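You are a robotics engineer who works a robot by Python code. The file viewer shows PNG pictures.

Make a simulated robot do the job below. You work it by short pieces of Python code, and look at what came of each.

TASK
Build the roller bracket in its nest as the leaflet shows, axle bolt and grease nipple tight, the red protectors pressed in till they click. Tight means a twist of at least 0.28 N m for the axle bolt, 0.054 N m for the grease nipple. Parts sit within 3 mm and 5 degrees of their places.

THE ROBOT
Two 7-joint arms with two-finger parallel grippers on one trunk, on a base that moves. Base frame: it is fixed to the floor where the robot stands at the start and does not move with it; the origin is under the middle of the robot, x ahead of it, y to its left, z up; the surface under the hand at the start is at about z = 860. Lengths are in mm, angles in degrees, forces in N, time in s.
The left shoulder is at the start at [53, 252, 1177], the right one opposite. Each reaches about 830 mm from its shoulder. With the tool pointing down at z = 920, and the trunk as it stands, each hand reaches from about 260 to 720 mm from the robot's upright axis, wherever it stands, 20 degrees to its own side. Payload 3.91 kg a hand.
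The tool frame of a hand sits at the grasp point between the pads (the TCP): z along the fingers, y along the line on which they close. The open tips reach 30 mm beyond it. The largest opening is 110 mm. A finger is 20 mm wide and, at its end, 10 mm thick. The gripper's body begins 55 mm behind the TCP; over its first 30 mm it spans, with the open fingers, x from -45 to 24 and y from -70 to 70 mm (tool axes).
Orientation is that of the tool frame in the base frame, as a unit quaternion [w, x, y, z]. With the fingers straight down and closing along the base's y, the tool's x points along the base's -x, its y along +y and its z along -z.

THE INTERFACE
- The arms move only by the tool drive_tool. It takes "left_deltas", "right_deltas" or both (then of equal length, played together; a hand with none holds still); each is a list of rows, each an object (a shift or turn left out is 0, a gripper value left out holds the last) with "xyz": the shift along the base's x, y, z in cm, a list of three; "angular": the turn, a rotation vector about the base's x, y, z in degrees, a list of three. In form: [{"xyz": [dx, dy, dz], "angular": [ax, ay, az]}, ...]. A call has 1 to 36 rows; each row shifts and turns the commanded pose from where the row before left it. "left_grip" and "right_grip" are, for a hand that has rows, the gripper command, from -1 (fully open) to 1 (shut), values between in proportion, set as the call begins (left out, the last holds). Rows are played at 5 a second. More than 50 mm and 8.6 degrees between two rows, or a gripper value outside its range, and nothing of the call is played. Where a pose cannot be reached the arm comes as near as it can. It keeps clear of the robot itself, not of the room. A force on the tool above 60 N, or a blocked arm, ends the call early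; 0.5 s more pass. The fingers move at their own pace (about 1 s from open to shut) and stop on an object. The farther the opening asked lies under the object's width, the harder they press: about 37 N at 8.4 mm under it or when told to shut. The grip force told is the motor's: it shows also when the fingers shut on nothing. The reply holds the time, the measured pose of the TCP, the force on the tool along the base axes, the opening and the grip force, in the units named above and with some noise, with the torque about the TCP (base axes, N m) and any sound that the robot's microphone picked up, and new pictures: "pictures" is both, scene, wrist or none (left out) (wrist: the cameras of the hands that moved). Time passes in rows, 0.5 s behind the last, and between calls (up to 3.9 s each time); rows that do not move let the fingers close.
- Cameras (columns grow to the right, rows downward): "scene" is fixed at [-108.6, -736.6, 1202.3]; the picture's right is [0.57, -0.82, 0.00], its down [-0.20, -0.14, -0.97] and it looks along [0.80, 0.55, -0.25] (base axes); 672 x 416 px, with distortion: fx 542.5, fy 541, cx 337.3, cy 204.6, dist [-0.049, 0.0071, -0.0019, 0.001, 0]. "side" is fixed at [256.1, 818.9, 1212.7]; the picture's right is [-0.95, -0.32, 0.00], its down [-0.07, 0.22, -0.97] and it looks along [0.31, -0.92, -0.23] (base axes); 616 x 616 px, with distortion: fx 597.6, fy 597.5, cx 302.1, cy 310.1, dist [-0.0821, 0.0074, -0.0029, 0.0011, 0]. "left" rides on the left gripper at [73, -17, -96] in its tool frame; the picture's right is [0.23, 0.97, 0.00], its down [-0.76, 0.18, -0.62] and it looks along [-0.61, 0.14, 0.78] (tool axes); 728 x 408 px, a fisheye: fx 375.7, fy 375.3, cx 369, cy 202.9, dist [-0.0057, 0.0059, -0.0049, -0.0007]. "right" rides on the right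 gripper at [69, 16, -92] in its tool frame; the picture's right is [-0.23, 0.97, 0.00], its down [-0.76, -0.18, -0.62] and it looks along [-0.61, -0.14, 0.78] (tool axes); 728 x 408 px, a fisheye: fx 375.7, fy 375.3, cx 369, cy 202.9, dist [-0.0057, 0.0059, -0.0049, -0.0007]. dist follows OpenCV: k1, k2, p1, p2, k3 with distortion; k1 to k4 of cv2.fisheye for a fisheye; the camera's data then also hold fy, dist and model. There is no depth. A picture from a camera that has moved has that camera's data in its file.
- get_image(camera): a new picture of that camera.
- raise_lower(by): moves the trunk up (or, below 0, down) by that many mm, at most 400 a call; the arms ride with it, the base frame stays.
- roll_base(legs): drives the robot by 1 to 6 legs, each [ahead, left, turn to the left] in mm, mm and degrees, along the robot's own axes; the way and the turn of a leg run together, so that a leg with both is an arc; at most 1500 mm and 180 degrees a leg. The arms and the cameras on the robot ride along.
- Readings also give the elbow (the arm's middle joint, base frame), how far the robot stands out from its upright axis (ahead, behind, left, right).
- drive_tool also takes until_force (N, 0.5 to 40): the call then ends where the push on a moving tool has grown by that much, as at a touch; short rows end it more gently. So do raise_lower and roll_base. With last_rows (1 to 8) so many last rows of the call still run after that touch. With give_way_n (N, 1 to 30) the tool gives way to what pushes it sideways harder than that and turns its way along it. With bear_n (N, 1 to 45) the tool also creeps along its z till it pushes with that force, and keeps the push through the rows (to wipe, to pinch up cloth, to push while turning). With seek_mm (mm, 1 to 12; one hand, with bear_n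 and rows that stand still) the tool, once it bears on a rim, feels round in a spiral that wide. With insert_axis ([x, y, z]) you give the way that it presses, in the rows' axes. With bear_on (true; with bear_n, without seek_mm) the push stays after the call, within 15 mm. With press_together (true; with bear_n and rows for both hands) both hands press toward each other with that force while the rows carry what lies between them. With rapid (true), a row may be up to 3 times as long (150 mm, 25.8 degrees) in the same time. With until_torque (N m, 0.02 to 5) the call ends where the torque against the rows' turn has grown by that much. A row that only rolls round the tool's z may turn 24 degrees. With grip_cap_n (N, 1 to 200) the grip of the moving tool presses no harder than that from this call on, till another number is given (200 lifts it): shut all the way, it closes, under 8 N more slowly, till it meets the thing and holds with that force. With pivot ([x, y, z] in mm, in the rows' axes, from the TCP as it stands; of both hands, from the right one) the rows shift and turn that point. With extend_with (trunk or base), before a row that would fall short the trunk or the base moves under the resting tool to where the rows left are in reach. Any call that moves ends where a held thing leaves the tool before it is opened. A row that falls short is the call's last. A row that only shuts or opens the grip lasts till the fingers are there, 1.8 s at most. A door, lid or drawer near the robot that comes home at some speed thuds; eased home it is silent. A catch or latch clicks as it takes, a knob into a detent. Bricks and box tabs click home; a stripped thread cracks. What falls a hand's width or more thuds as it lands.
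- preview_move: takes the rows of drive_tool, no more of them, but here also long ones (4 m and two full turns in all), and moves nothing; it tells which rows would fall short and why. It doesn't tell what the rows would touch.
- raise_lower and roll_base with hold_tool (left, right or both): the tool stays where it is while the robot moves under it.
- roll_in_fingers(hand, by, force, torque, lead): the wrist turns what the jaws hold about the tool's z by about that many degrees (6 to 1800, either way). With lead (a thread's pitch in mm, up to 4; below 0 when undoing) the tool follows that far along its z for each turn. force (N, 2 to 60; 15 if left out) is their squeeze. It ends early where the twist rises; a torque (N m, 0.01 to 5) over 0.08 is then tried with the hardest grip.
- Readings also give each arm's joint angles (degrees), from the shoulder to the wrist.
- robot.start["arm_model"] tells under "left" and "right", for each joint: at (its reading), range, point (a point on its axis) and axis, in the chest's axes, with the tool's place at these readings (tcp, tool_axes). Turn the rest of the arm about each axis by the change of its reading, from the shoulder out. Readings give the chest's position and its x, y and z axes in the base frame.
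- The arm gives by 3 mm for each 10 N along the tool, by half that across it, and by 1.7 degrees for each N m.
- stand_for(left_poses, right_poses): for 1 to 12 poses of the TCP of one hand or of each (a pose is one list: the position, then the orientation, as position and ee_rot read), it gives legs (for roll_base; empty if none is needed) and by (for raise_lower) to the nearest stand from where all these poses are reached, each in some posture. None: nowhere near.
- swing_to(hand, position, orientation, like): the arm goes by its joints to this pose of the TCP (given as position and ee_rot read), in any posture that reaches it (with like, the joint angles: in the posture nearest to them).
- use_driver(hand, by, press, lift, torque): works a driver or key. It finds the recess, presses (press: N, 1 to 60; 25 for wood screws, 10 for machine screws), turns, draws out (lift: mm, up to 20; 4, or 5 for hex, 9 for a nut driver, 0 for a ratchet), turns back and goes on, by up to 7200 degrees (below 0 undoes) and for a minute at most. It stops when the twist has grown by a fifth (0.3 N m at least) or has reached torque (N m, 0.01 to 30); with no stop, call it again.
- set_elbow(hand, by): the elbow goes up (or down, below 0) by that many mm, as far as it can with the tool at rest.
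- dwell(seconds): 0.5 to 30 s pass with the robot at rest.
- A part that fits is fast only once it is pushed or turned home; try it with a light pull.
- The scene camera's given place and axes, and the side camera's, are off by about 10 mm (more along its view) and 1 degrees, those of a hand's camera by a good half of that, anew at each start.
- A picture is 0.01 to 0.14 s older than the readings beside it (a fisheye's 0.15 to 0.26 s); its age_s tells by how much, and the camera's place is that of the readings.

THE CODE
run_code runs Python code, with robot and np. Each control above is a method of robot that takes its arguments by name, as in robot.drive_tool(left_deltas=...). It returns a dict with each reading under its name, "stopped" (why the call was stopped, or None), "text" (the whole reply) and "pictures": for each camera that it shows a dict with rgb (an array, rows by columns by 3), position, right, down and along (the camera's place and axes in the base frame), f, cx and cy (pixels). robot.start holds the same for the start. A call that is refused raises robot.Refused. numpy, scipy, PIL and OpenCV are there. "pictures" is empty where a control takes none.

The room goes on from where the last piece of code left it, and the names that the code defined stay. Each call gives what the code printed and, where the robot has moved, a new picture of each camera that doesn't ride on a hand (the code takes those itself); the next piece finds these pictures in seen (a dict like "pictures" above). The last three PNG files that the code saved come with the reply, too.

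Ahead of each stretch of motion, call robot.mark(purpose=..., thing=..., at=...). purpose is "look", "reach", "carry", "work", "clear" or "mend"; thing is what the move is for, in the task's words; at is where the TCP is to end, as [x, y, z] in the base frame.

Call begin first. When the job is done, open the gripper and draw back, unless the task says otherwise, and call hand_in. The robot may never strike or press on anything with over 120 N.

Request:
begin()

```text
The code runs in /workdir/runs/start0.
time_s: 0.0
left_position: [430.8, 2.7, 1159.4]
left_ee_rot: [0.0, -0.001, 1.0, 0.001]
left_wrist_force: [-0.2, 0.1, 0.2]
left_moment: [-0.02, 0.01, -0.01]
left_finger_gap: 109.8
left_finger_force: 0.0
left_joint angles: [128.7, 12.5, -79.5, 92.7, 106.7, -102.8, 83.5]
left_elbow: [369.9, 293.8, 1273.7]
right_position: [298.7, -360.2, 1166.1]
right_ee_rot: [0.0, 0.0, 1.0, 0.0]
right_wrist_force: [-0.7, 0.0, 0.6]
right_moment: [0.01, -0.01, -0.02]
right_finger_gap: 110.0
right_finger_force: 0.1
right_joint angles: [28.0, 110.8, 22.4, 130.4, -56.1, 96.1, -134.5]
right_elbow: [69.2, -559.2, 1308.6]
trunk travel left (down, up): [-436.0, 78.0]
robot x, y, heading: [-1.9, 0.8, -0.2]
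stands out: [479.0, 280.0, 358.0, 638.0]
chest position: [33.7, 0.0, 1184.7]
chest axes: [[0.9231, 0.0, -0.3845], [0.0, 1.0, 0.0], [0.3845, 0.0, 0.9231]]
at 0 s; pictures: scene, side
```

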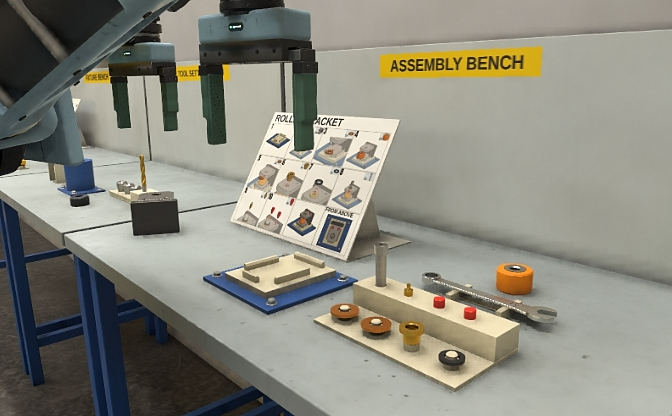

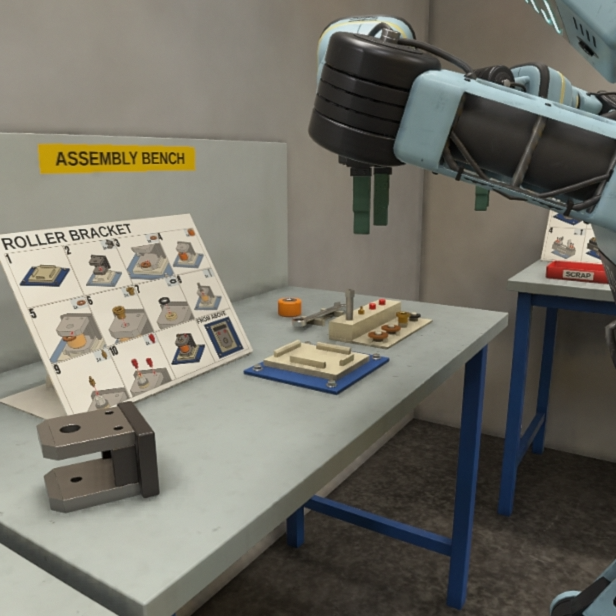

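```python
from PIL import Image
import cv2, json
print(robot.start.keys())
P={}
for c in ['scene','side','left','right']:
    r=robot.get_image(camera=c)
    p=r['pictures'][c]
    P[c]=p
    print(c,{k:v for k,v in p.items() if k!='rgb'})
    Image.fromarray(p['rgb']).save(f'{c}0.png')
print(robot.start['arm_model'])
def up(a,box,s,name):
    im=Image.fromarray(a).crop(box); im=im.resize((int(im.width*s),int(im.height*s)),Image.LANCZOS); im.save(name)
up(P['side']['rgb'],(0,200,270,430),5,'z.png')
up(P['left']['rgb'],(0,0,728,408),2,'l.png')
up(P['right']['rgb'],(0,0,728,408),2,'r.png')
```

```text
dict_keys(['stopped', 'text', 'time_s', 'left_position', 'left_ee_rot', 'left_wrist_force', 'left_moment', 'left_finger_gap', 'left_finger_force', 'left_joint angles', 'left_elbow', 'right_position', 'right_ee_rot', 'right_wrist_force', 'right_moment', 'right_finger_gap', 'right_finger_force', 'right_joint angles', 'right_elbow', 'trunk travel left (down, up)', 'robot x, y, heading', 'stands out', 'chest position', 'chest axes', 'pictures', 'arm_model'])
scene {'position': array([-108.6, -736.6, 1202.3]), 'right': array([ 0.5715, -0.8206,  0.    ]), 'down': array([-0.2019, -0.1406, -0.9693]), 'along': array([ 0.7954,  0.554 , -0.246 ]), 'f': 542.5, 'cx': 337.3, 'cy': 204.6, 'fy': 541.0, 'dist': array([-0.049 ,  0.0071, -0.0019,  0.001 ,  0.    ]), 'model': 'radial', 'age_s': 0.082}
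side {'position': array([ 256.1,  818.9, 1212.7]), 'right': array([-0.9466, -0.3224,  0.    ]), 'down': array([-0.0742,  0.218 , -0.9731]), 'along': array([ 0.3137, -0.9212, -0.2303]), 'f': 597.6, 'cx': 302.1, 'cy': 310.1, 'fy': 597.5, 'dist': array([-0.0821,  0.0074, -0.0029,  0.0011,  0.    ]), 'model': 'radial', 'age_s': 0.089}
left {'position': array([ 358.6,  -12.9, 1256.5]), 'right': array([-0.2283,  0.9736, -0.0011]), 'down': array([0.7608, 0.1791, 0.6238]), 'along': array([ 0.6075,  0.1415, -0.7816]), 'f': 375.7, 'cx': 369.0, 'cy': 202.9, 'fy': 375.3, 'dist': array([-0.0057,  0.0059, -0.0049, -0.0007]), 'model': 'fisheye', 'age_s': 0.229}
right {'position': array([ 230.2, -343.6, 1259.3]), 'right': array([ 0.228 ,  0.9737, -0.0011]), 'down': array([ 0.7607, -0.1775,  0.6244]), 'along': array([ 0.6078, -0.1432, -0.7811]), 'f': 375.7, 'cx': 369.0, 'cy': 202.9, 'fy': 375.3, 'dist': array([-0.0057,  0.0059, -0.0049, -0.0007]), 'model': 'fisheye', 'age_s': 0.224}
{'left': {'at': [128.69, 12.53, -79.5, 92.67, 106.74, -102.82, 83.52], 'range': [[-66.0, 170.0], [-23.0, 147.0], [-147.0, 147.0], [2.0, 144.0], [-164.0, 164.0], [-115.0, 115.0], [-172.0, 172.0]], 'point': [[20.0, 182.0, 0.0], [20.0, 252.0, 0.0], [96.1, 273.7, 60.9], [275.2, 295.4, 211.3], [299.7, 205.3, 254.3], [303.3, 2.9, 305.9], [324.4, 3.0, 255.1]], 'axis': [[0.0, -1.0, 0.0], [-0.6251, 0.0, 0.7806], [-0.762, -0.217, -0.6102], [0.6455, -0.178, -0.7427], [-0.017, 0.9689, -0.2469], [-0.9172, -0.1135, -0.382], [-0.3844, -0.0005, 0.9232]], 'slides': [False, False, False, False, False, False, False], 'tcp': [376.3, 3.0, 130.5], 'tool_axes': [[-0.9232, -0.0006, -0.3844], [-0.0007, 1.0, 0.0002], [0.3844, 0.0005, -0.9232]]}, 'right': {'at': [27.95, 110.82, 22.42, 130.38, -56.06, 96.13, -134.51], 'range': [[-66.0,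 170.0], [-23.0, 147.0], [-147.0, 147.0], [2.0, 144.0], [-164.0, 164.0], [-115.0, 115.0], [-172.0, 172.0]], 'point': [[20.0, -182.0, 0.0], [20.0, -252.0, 0.0], [3.4, -345.3, 31.3], [-16.0, -559.0, 126.9], [52.1, -508.1, 184.7], [178.0, -360.0, 261.3], [199.2, -360.0, 210.5]], 'axis': [[0.0, -1.0, 0.0], [-0.8833, 0.0, -0.4688], [-0.1666, -0.9347, 0.3139], [-0.7419, 0.3285, 0.5845], [0.6027, 0.7088, 0.3666], [-0.658, 0.7013, -0.2742], [0.3845, -0.0002, -0.9231]], 'slides': [False, False, False, False, False, False, False], 'tcp': [251.1, -360.0, 85.9], 'tool_axes': [[-0.9231, 0.0004, -0.3845], [0.0004, 1.0, 0.0], [0.3845, -0.0002, -0.9231]]}}
at 0 s; pictures: z.png, l.png, r.png
```

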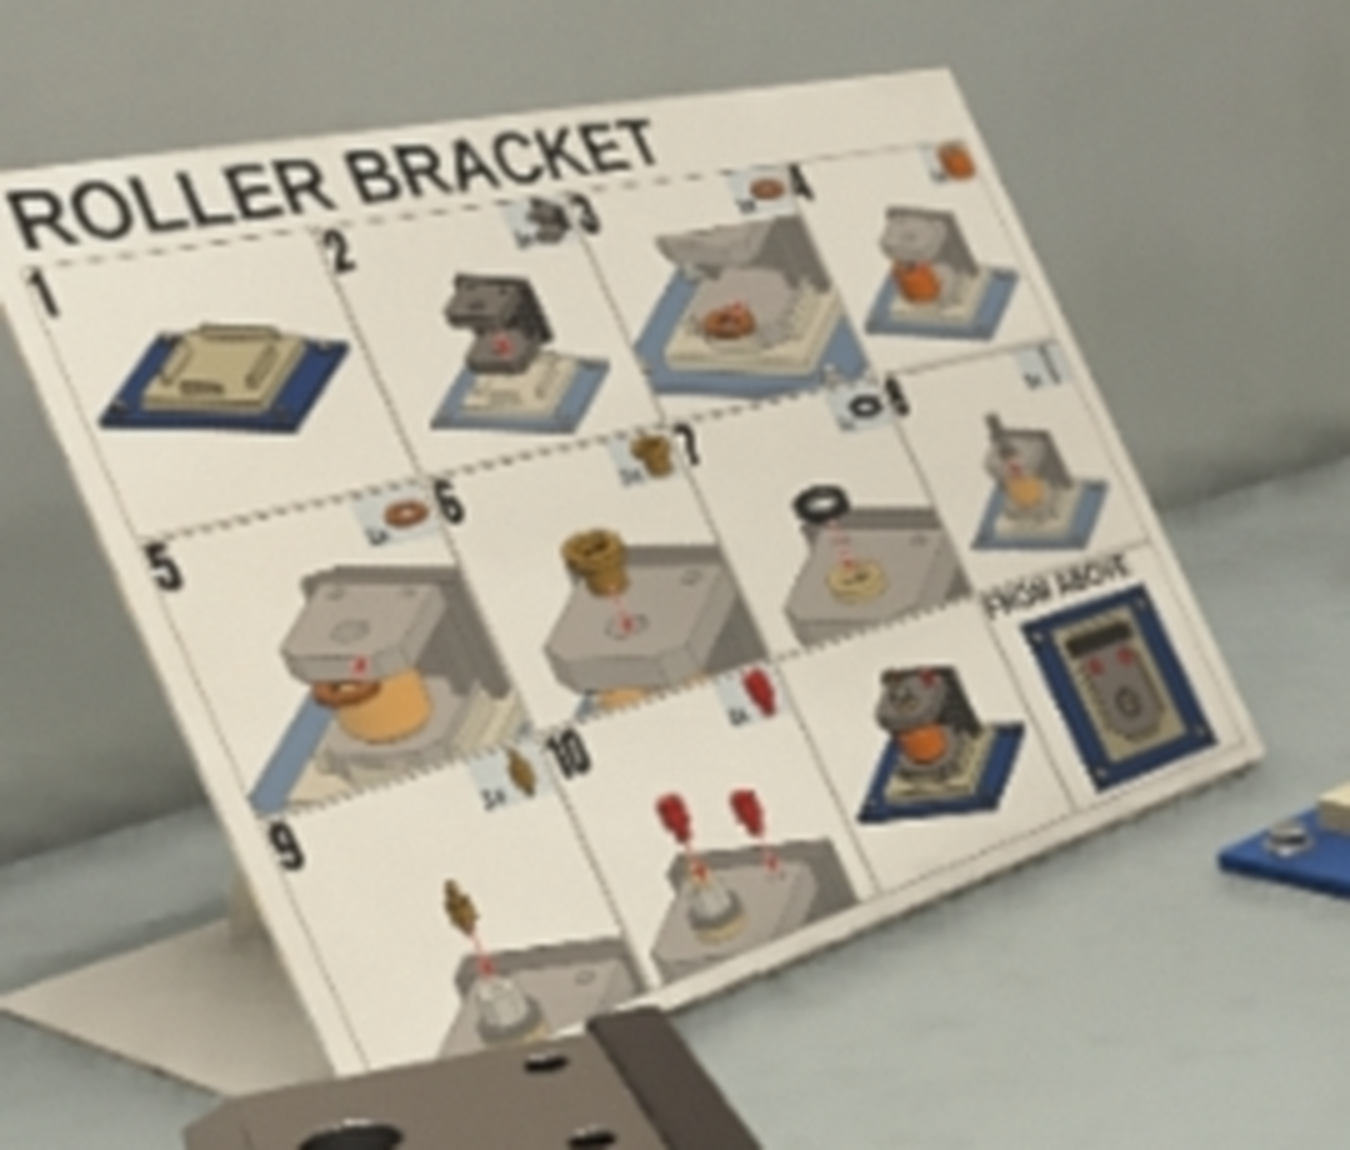

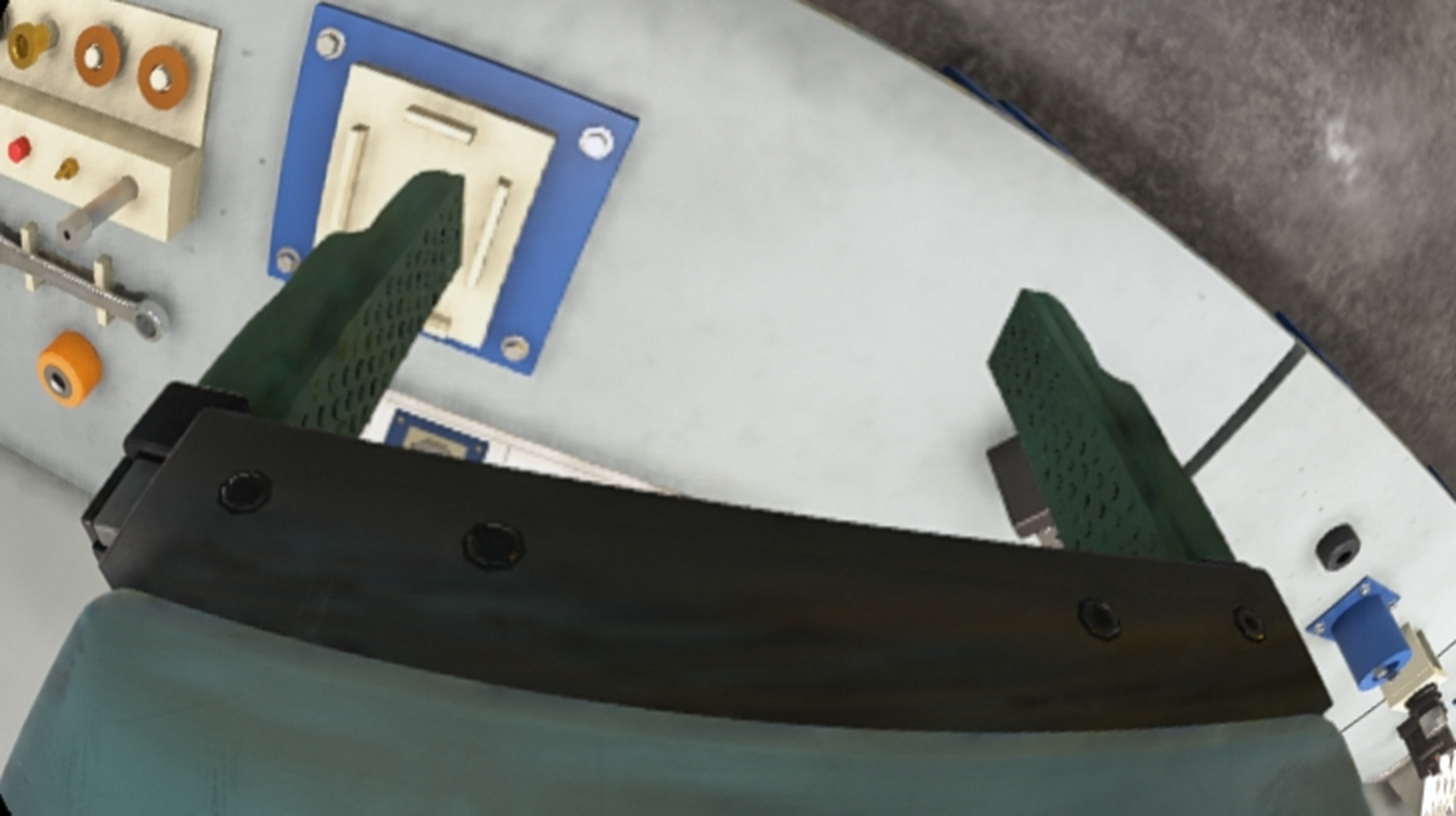

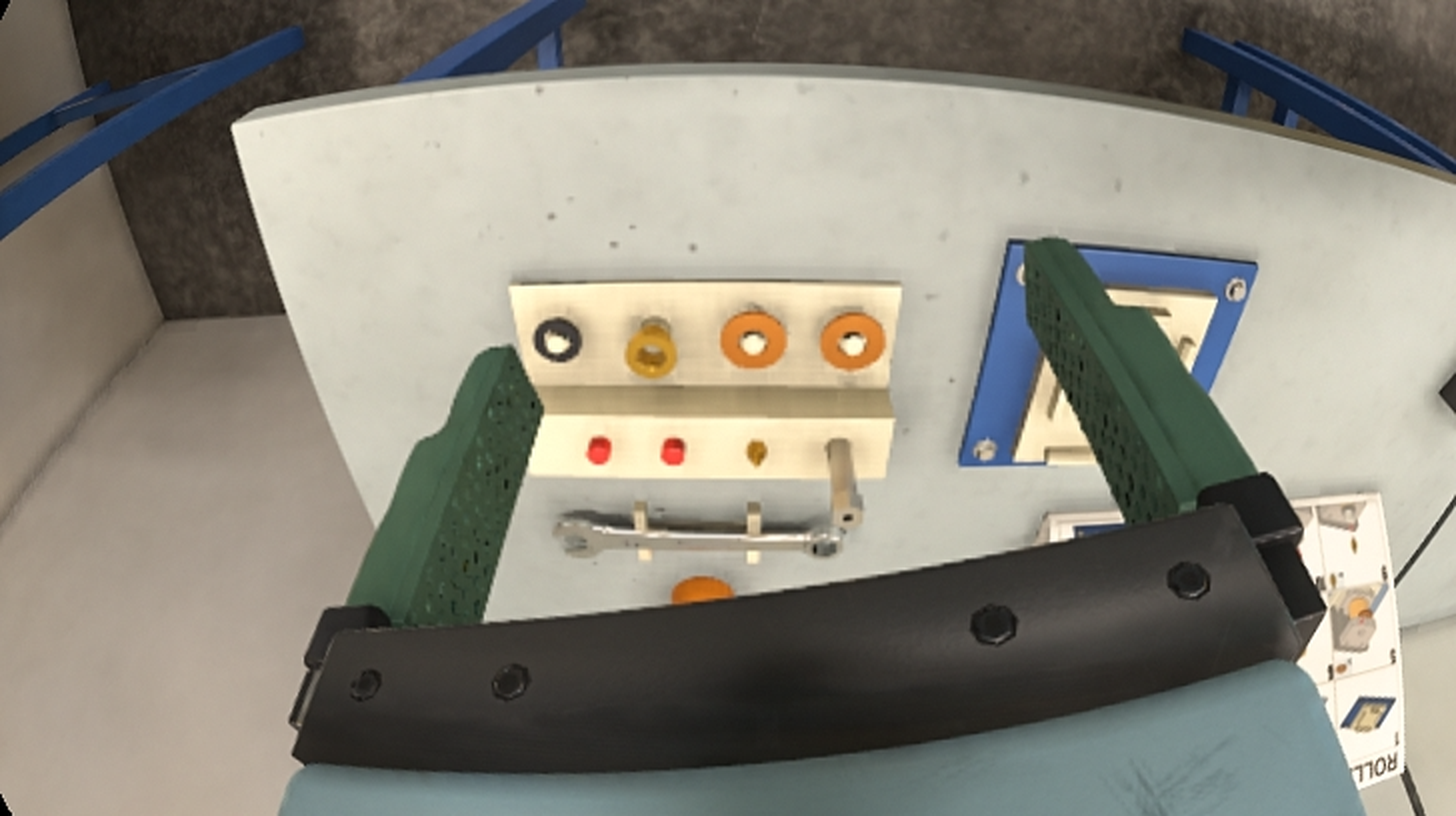

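```python
def grab(c,n=6):
    acc=None
    for i in range(n):
        p=robot.get_image(camera=c)['pictures'][c]
        a=p['rgb'].astype(float)
        acc=a if acc is None else acc+a
    p=dict(p); p['rgb']=np.clip(acc/n+0.5,0,255).astype(np.uint8)
    return p
for c in ['scene','side','left','right']:
    P[c]=grab(c,10)
P0=dict(P)
print(robot.get_image(camera='scene')['text'])
up(P['scene']['rgb'],(220,100,420,270),7,'a.png')
up(P['scene']['rgb'],(300,230,570,400),5.5,'b.png')
up(P['side']['rgb'],(230,270,450,400),7,'c.png')
```

```text
taken
at 0 s; pictures: a.png, b.png, c.png
```

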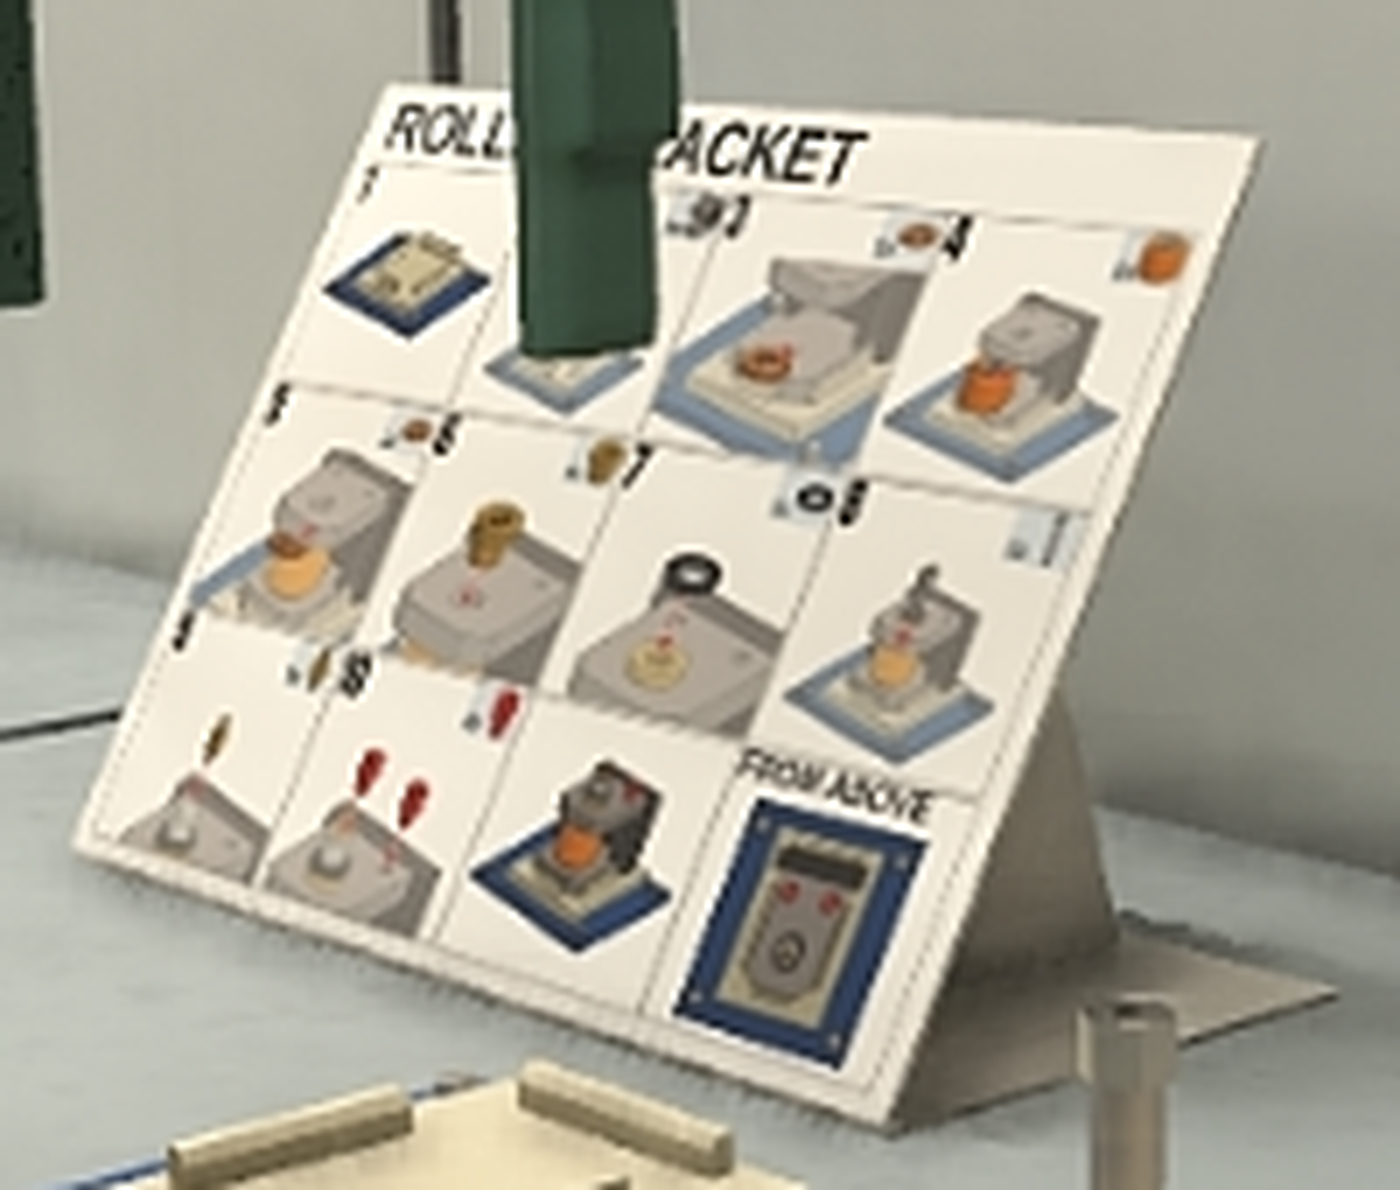

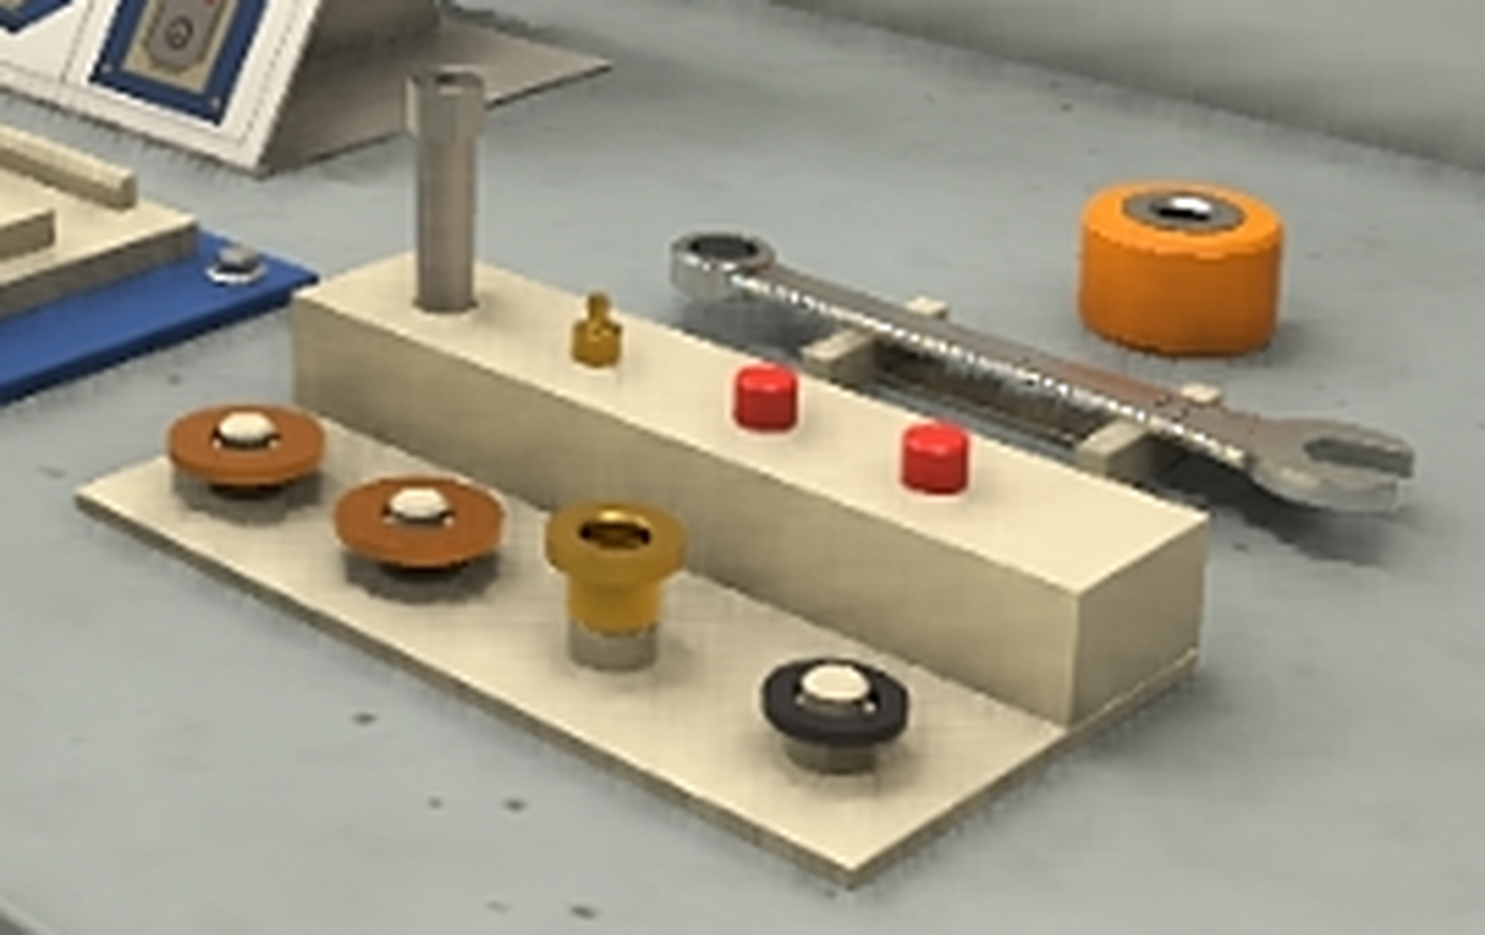

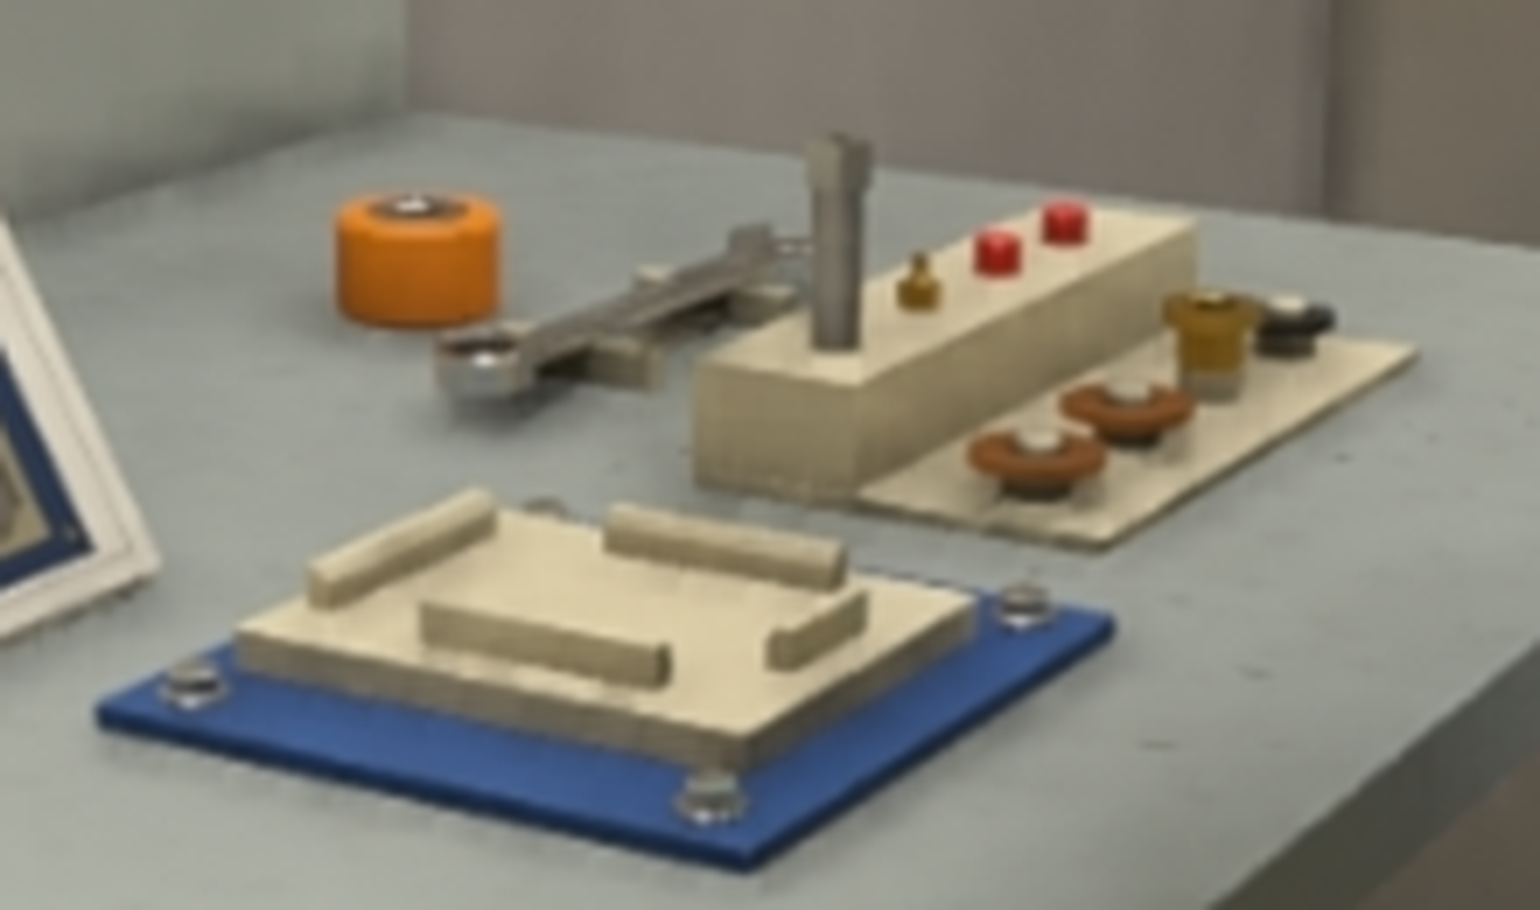

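```python
def ray(p,u,v):
    K=np.array([[p['f'],0,p['cx']],[0,p['fy'],p['cy']],[0,0,1]])
    pt=np.array([[[u,v]]],float)
    if p['model']=='fisheye':
        xd=(u-p['cx'])/p['f']; yd=(v-p['cy'])/p['fy']; td=np.hypot(xd,yd); th=td; k=p['dist']
        for i in range(20):
            th=td/(1+k[0]*th**2+k[1]*th**4+k[2]*th**6+k[3]*th**8)
        s=np.sin(th)/max(td,1e-9)
        d=p['right']*xd*s+p['down']*yd*s+p['along']*np.cos(th)
    else:
        x,y=cv2.undistortPoints(pt,K,np.array(p['dist'],float))[0,0]
        d=p['right']*x+p['down']*y+p['along']
    return np.array(p['position'],float),d/np.linalg.norm(d)
def proj(p,X):
    X=np.atleast_2d(np.array(X,float))-p['position']
    x=X@p['right'];y=X@p['down'];z=X@p['along'];k=p['dist']
    if p['model']=='fisheye':
        r=np.hypot(x,y);th=np.arctan2(r,z)
        td=th*(1+k[0]*th**2+k[1]*th**4+k[2]*th**6+k[3]*th**8)
        xd=x/np.maximum(r,1e-9)*td;yd=y/np.maximum(r,1e-9)*td
    else:
        x=x/z;y=y/z;r2=x*x+y*y;g=1+k[0]*r2+k[1]*r2**2+k[4]*r2**3
        xd=x*g+2*k[2]*x*y+k[3]*(r2+2*x*x);yd=y*g+k[2]*(r2+2*y*y)+2*k[3]*x*y
    return np.stack([xd*p['f']+p['cx'],yd*p['fy']+p['cy']],1)
def onz(p,u,v,z):
    o,d=ray(p,u,v); return o+d*(z-o[2])/d[2]
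def tri(obs):
    A=np.zeros((3,3));b=np.zeros(3)
    for p,u,v in obs:
        o,d=ray(p,u,v);M=np.eye(3)-np.outer(d,d);A+=M;b+=M@o
    X=np.linalg.solve(A,b)
    return X,[np.round(proj(p,X)[0]-[u,v],1) for p,u,v in obs]
np.set_printoptions(precision=2,suppress=True,linewidth=150)
def zc(box,s,x,y): return (box[0]+(x+.5)/s-.5, box[1]+(y+.5)/s-.5)
# leaflet
bs=(0,200);bc=(220,100)
TR=tri([(P['side'],*zc(bs,5,948,68)),(P['scene'],*zc(bc,7,1265,135))]);print(TR)
BR=tri([(P['side'],*zc(bs,5,1267,755)),(P['scene'],*zc(bc,7,890,1132))]);print(BR)
src=np.float32([zc(bs,5,-55,172),zc(bs,5,948,68),zc(bs,5,1267,755),zc(bs,5,362,1125)])
H=cv2.getPerspectiveTransform(src,np.float32([[0,0],[1500,0],[1500,1100],[0,1100]]))
Image.fromarray(cv2.warpPerspective(P['side']['rgb'],H,(1500,1100),flags=cv2.INTER_LANCZOS4)).save('a.png')
up(P['side']['rgb'],(20,385,180,525),8,'b.png')
up(P['right']['rgb'],(240,125,470,310),6,'c.png')
```

```text
(array([ 844.08, -224.93, 1116.45]), [array([0.9, 6.4]), array([ 0.6, -6.4])])
(array([ 698.99, -200.91,  857.75]), [array([2.6, 5.9]), array([ 2.2, -6.2])])
at 0 s; pictures: a.png, b.png, c.png
```

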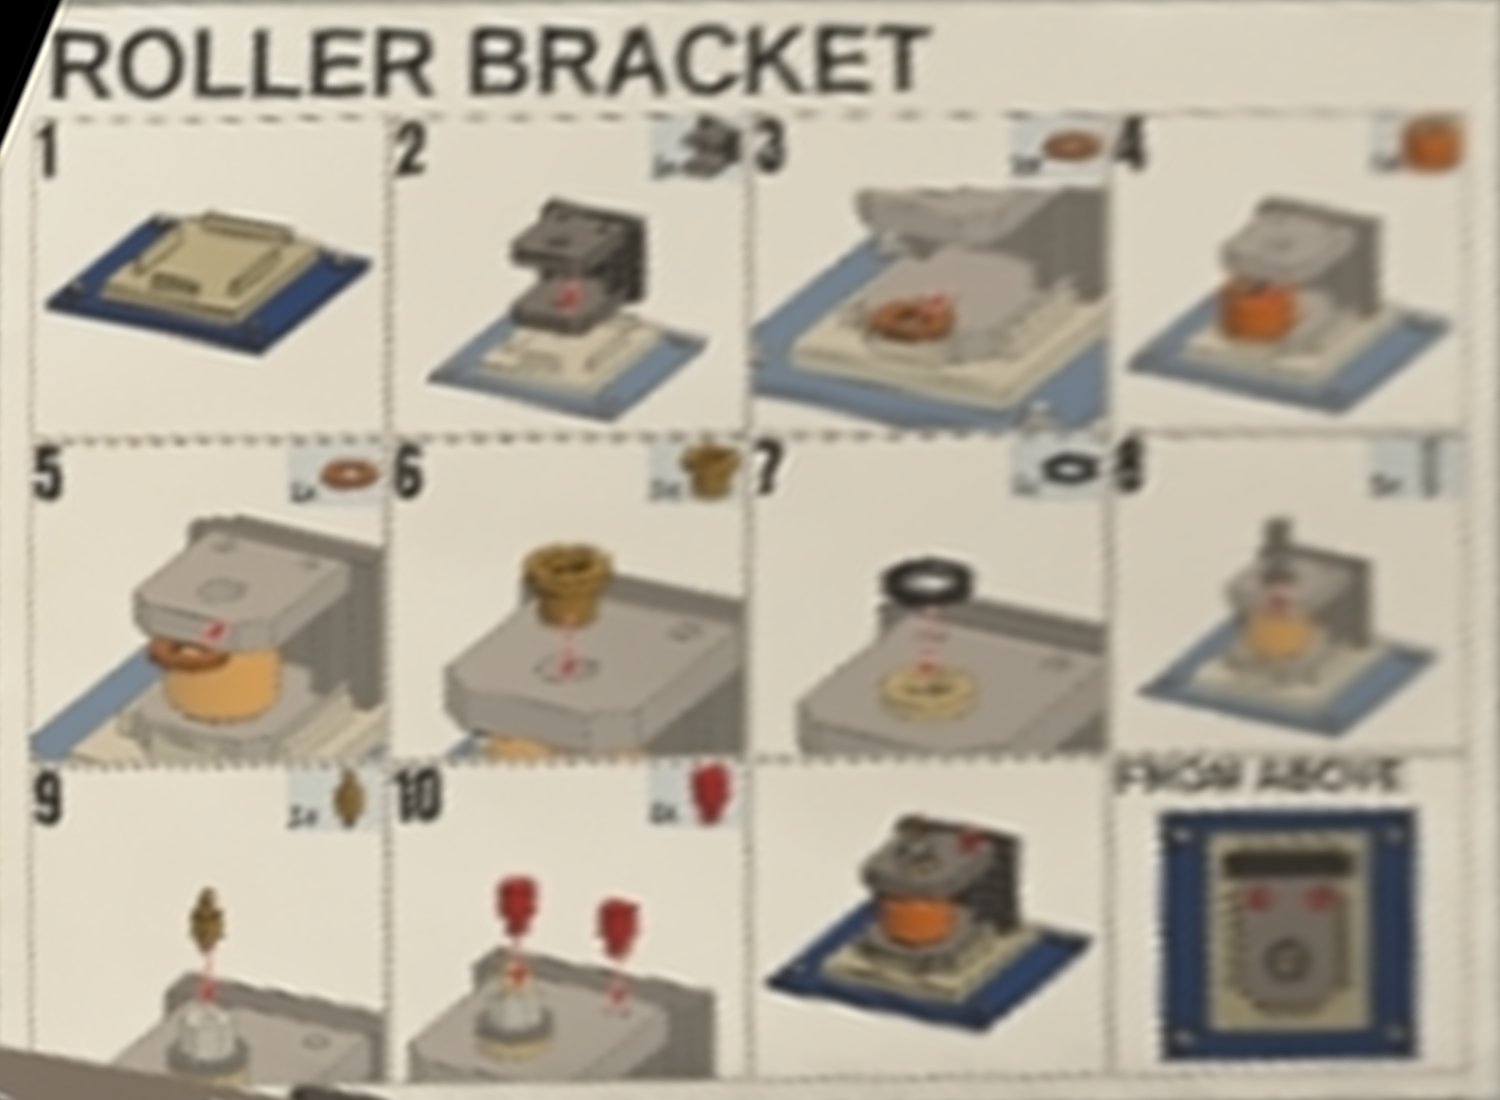

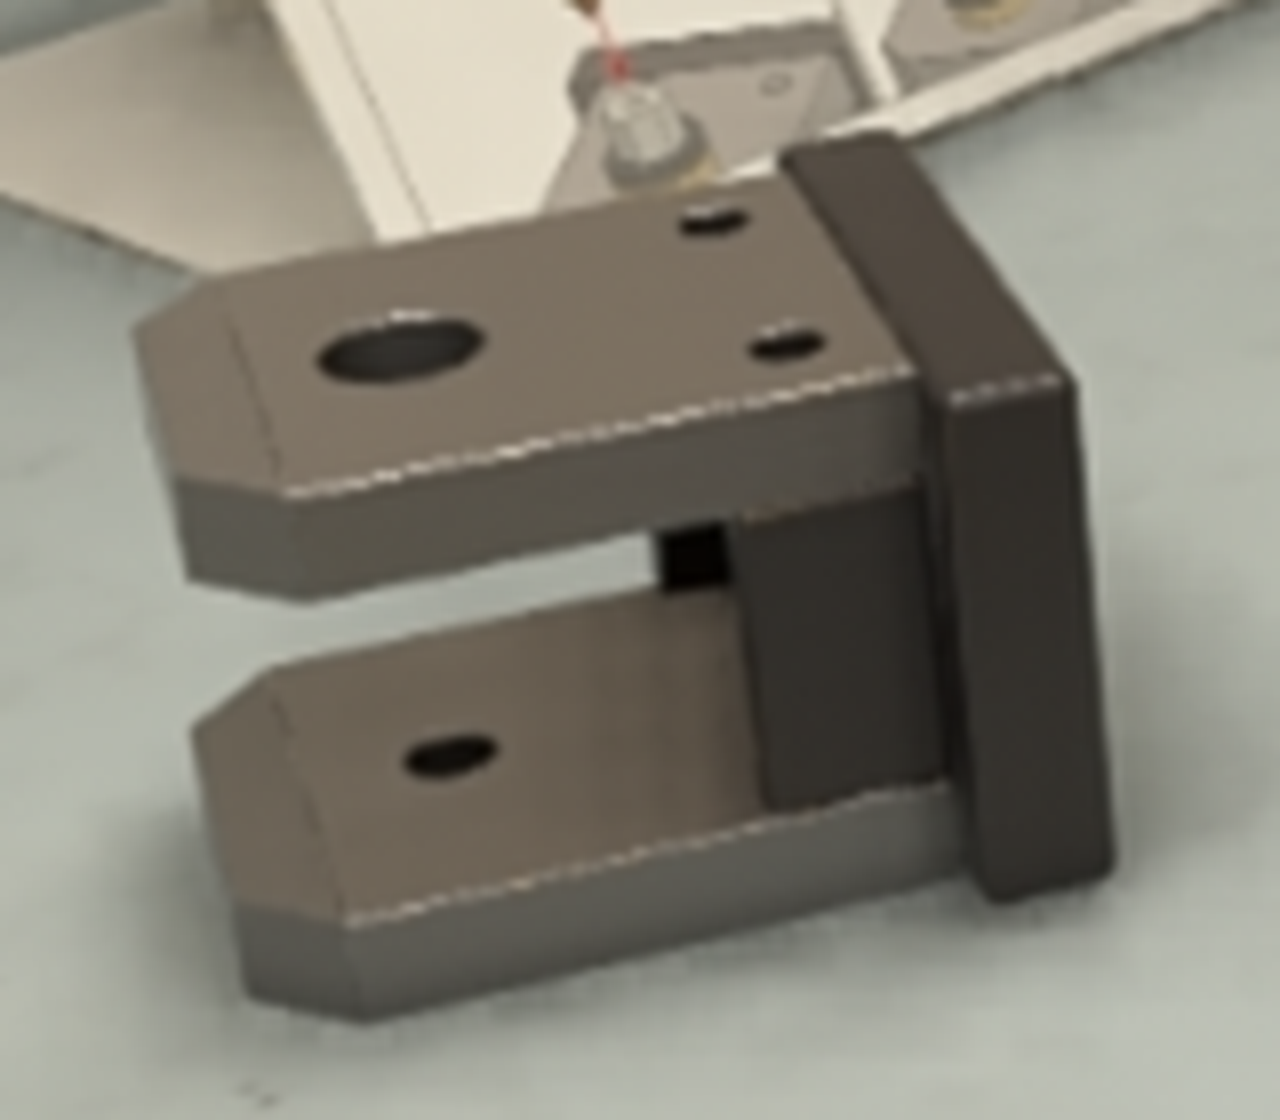

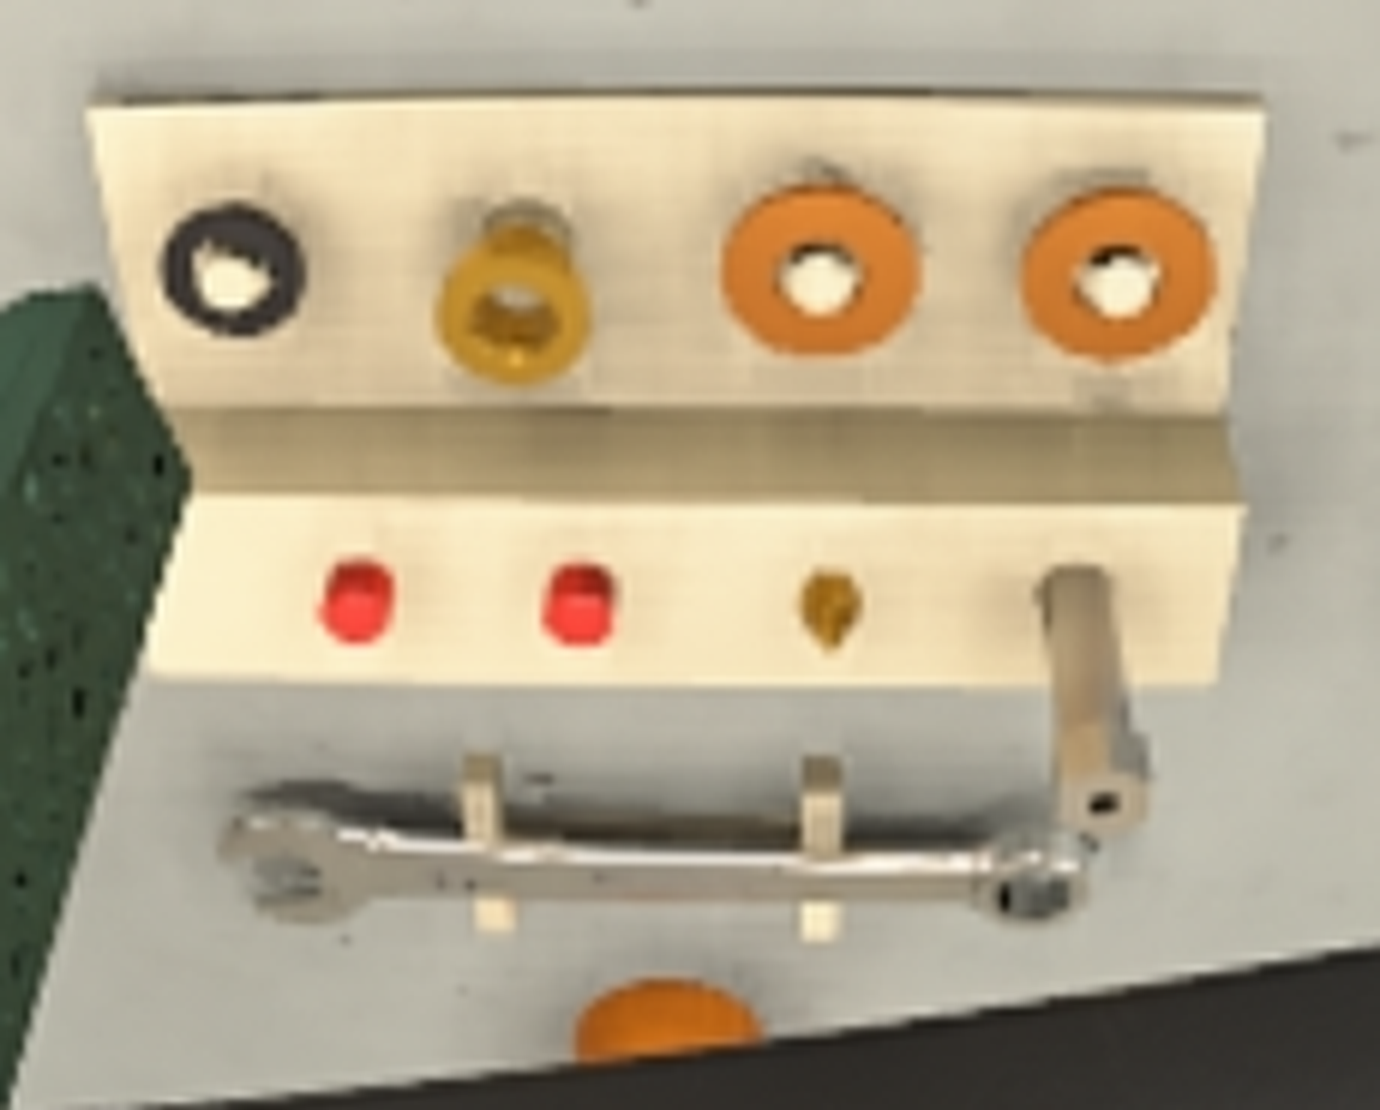

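```python
up(P['left']['rgb'],(0,0,130,215),6,'a.png')
up(P['left']['rgb'],(125,0,330,200),6,'b.png')
up(P['scene']['rgb'],(195,235,370,325),8,'c.png')
```

```text
at 0 s; pictures: a.png, b.png, c.png
```

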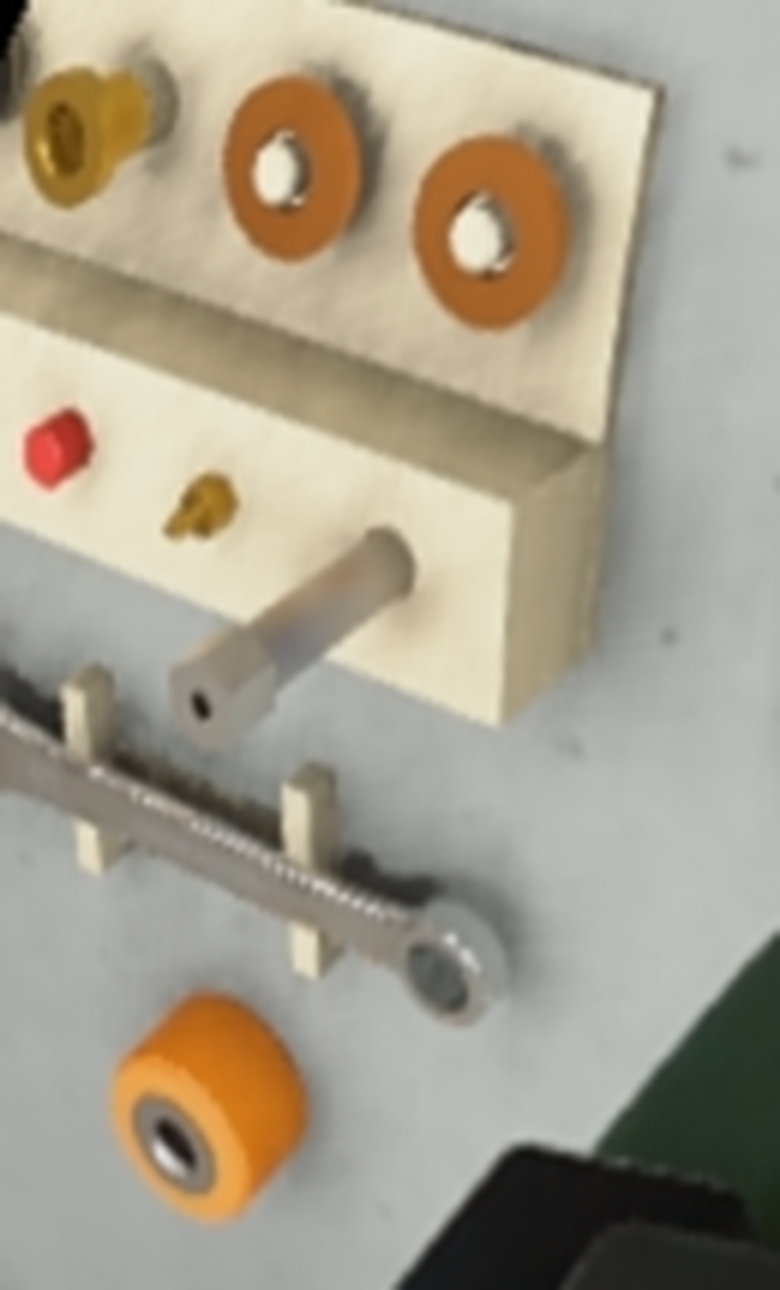

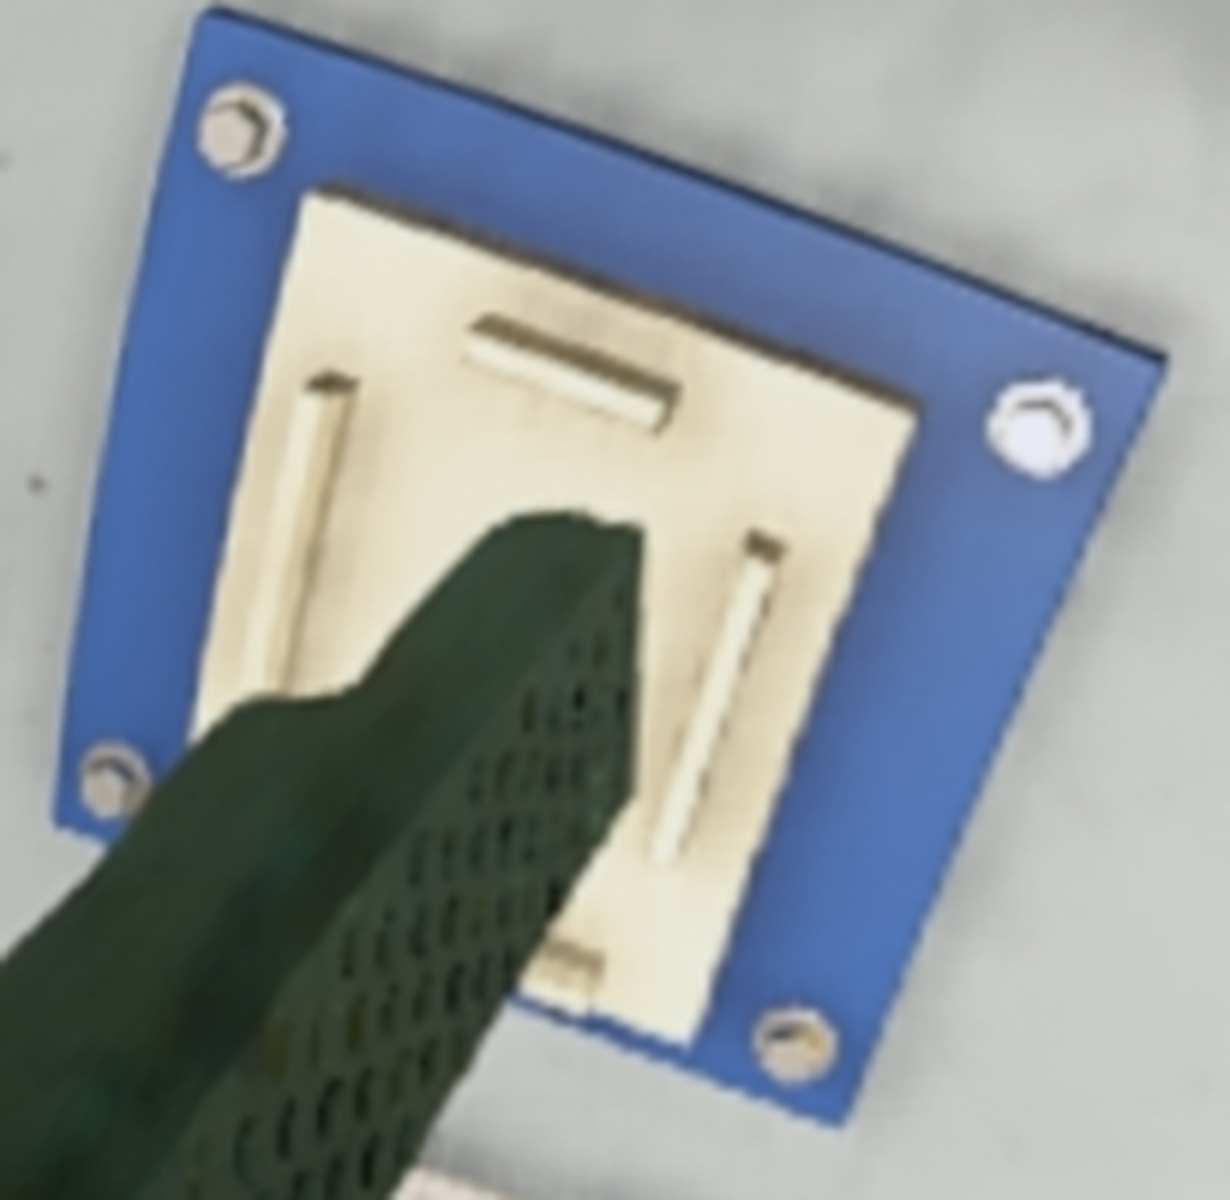

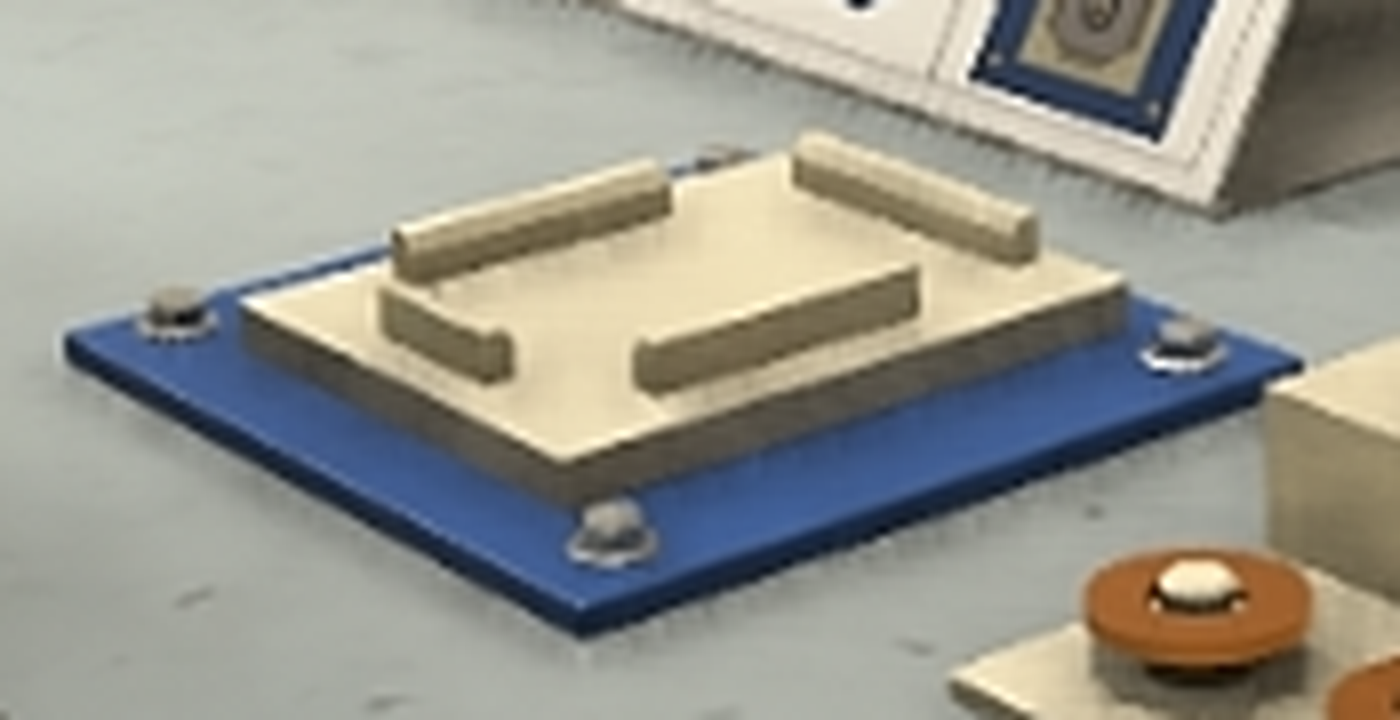

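```python
up(P['right']['rgb'],(465,105,728,290),5.5,'a.png')
up(P['scene']['rgb'],(115,175,195,245),14,'b.png')
up(P['left']['rgb'],(470,190,570,290),10,'c.png')
```

```text
at 0 s; pictures: a.png, b.png, c.png
```

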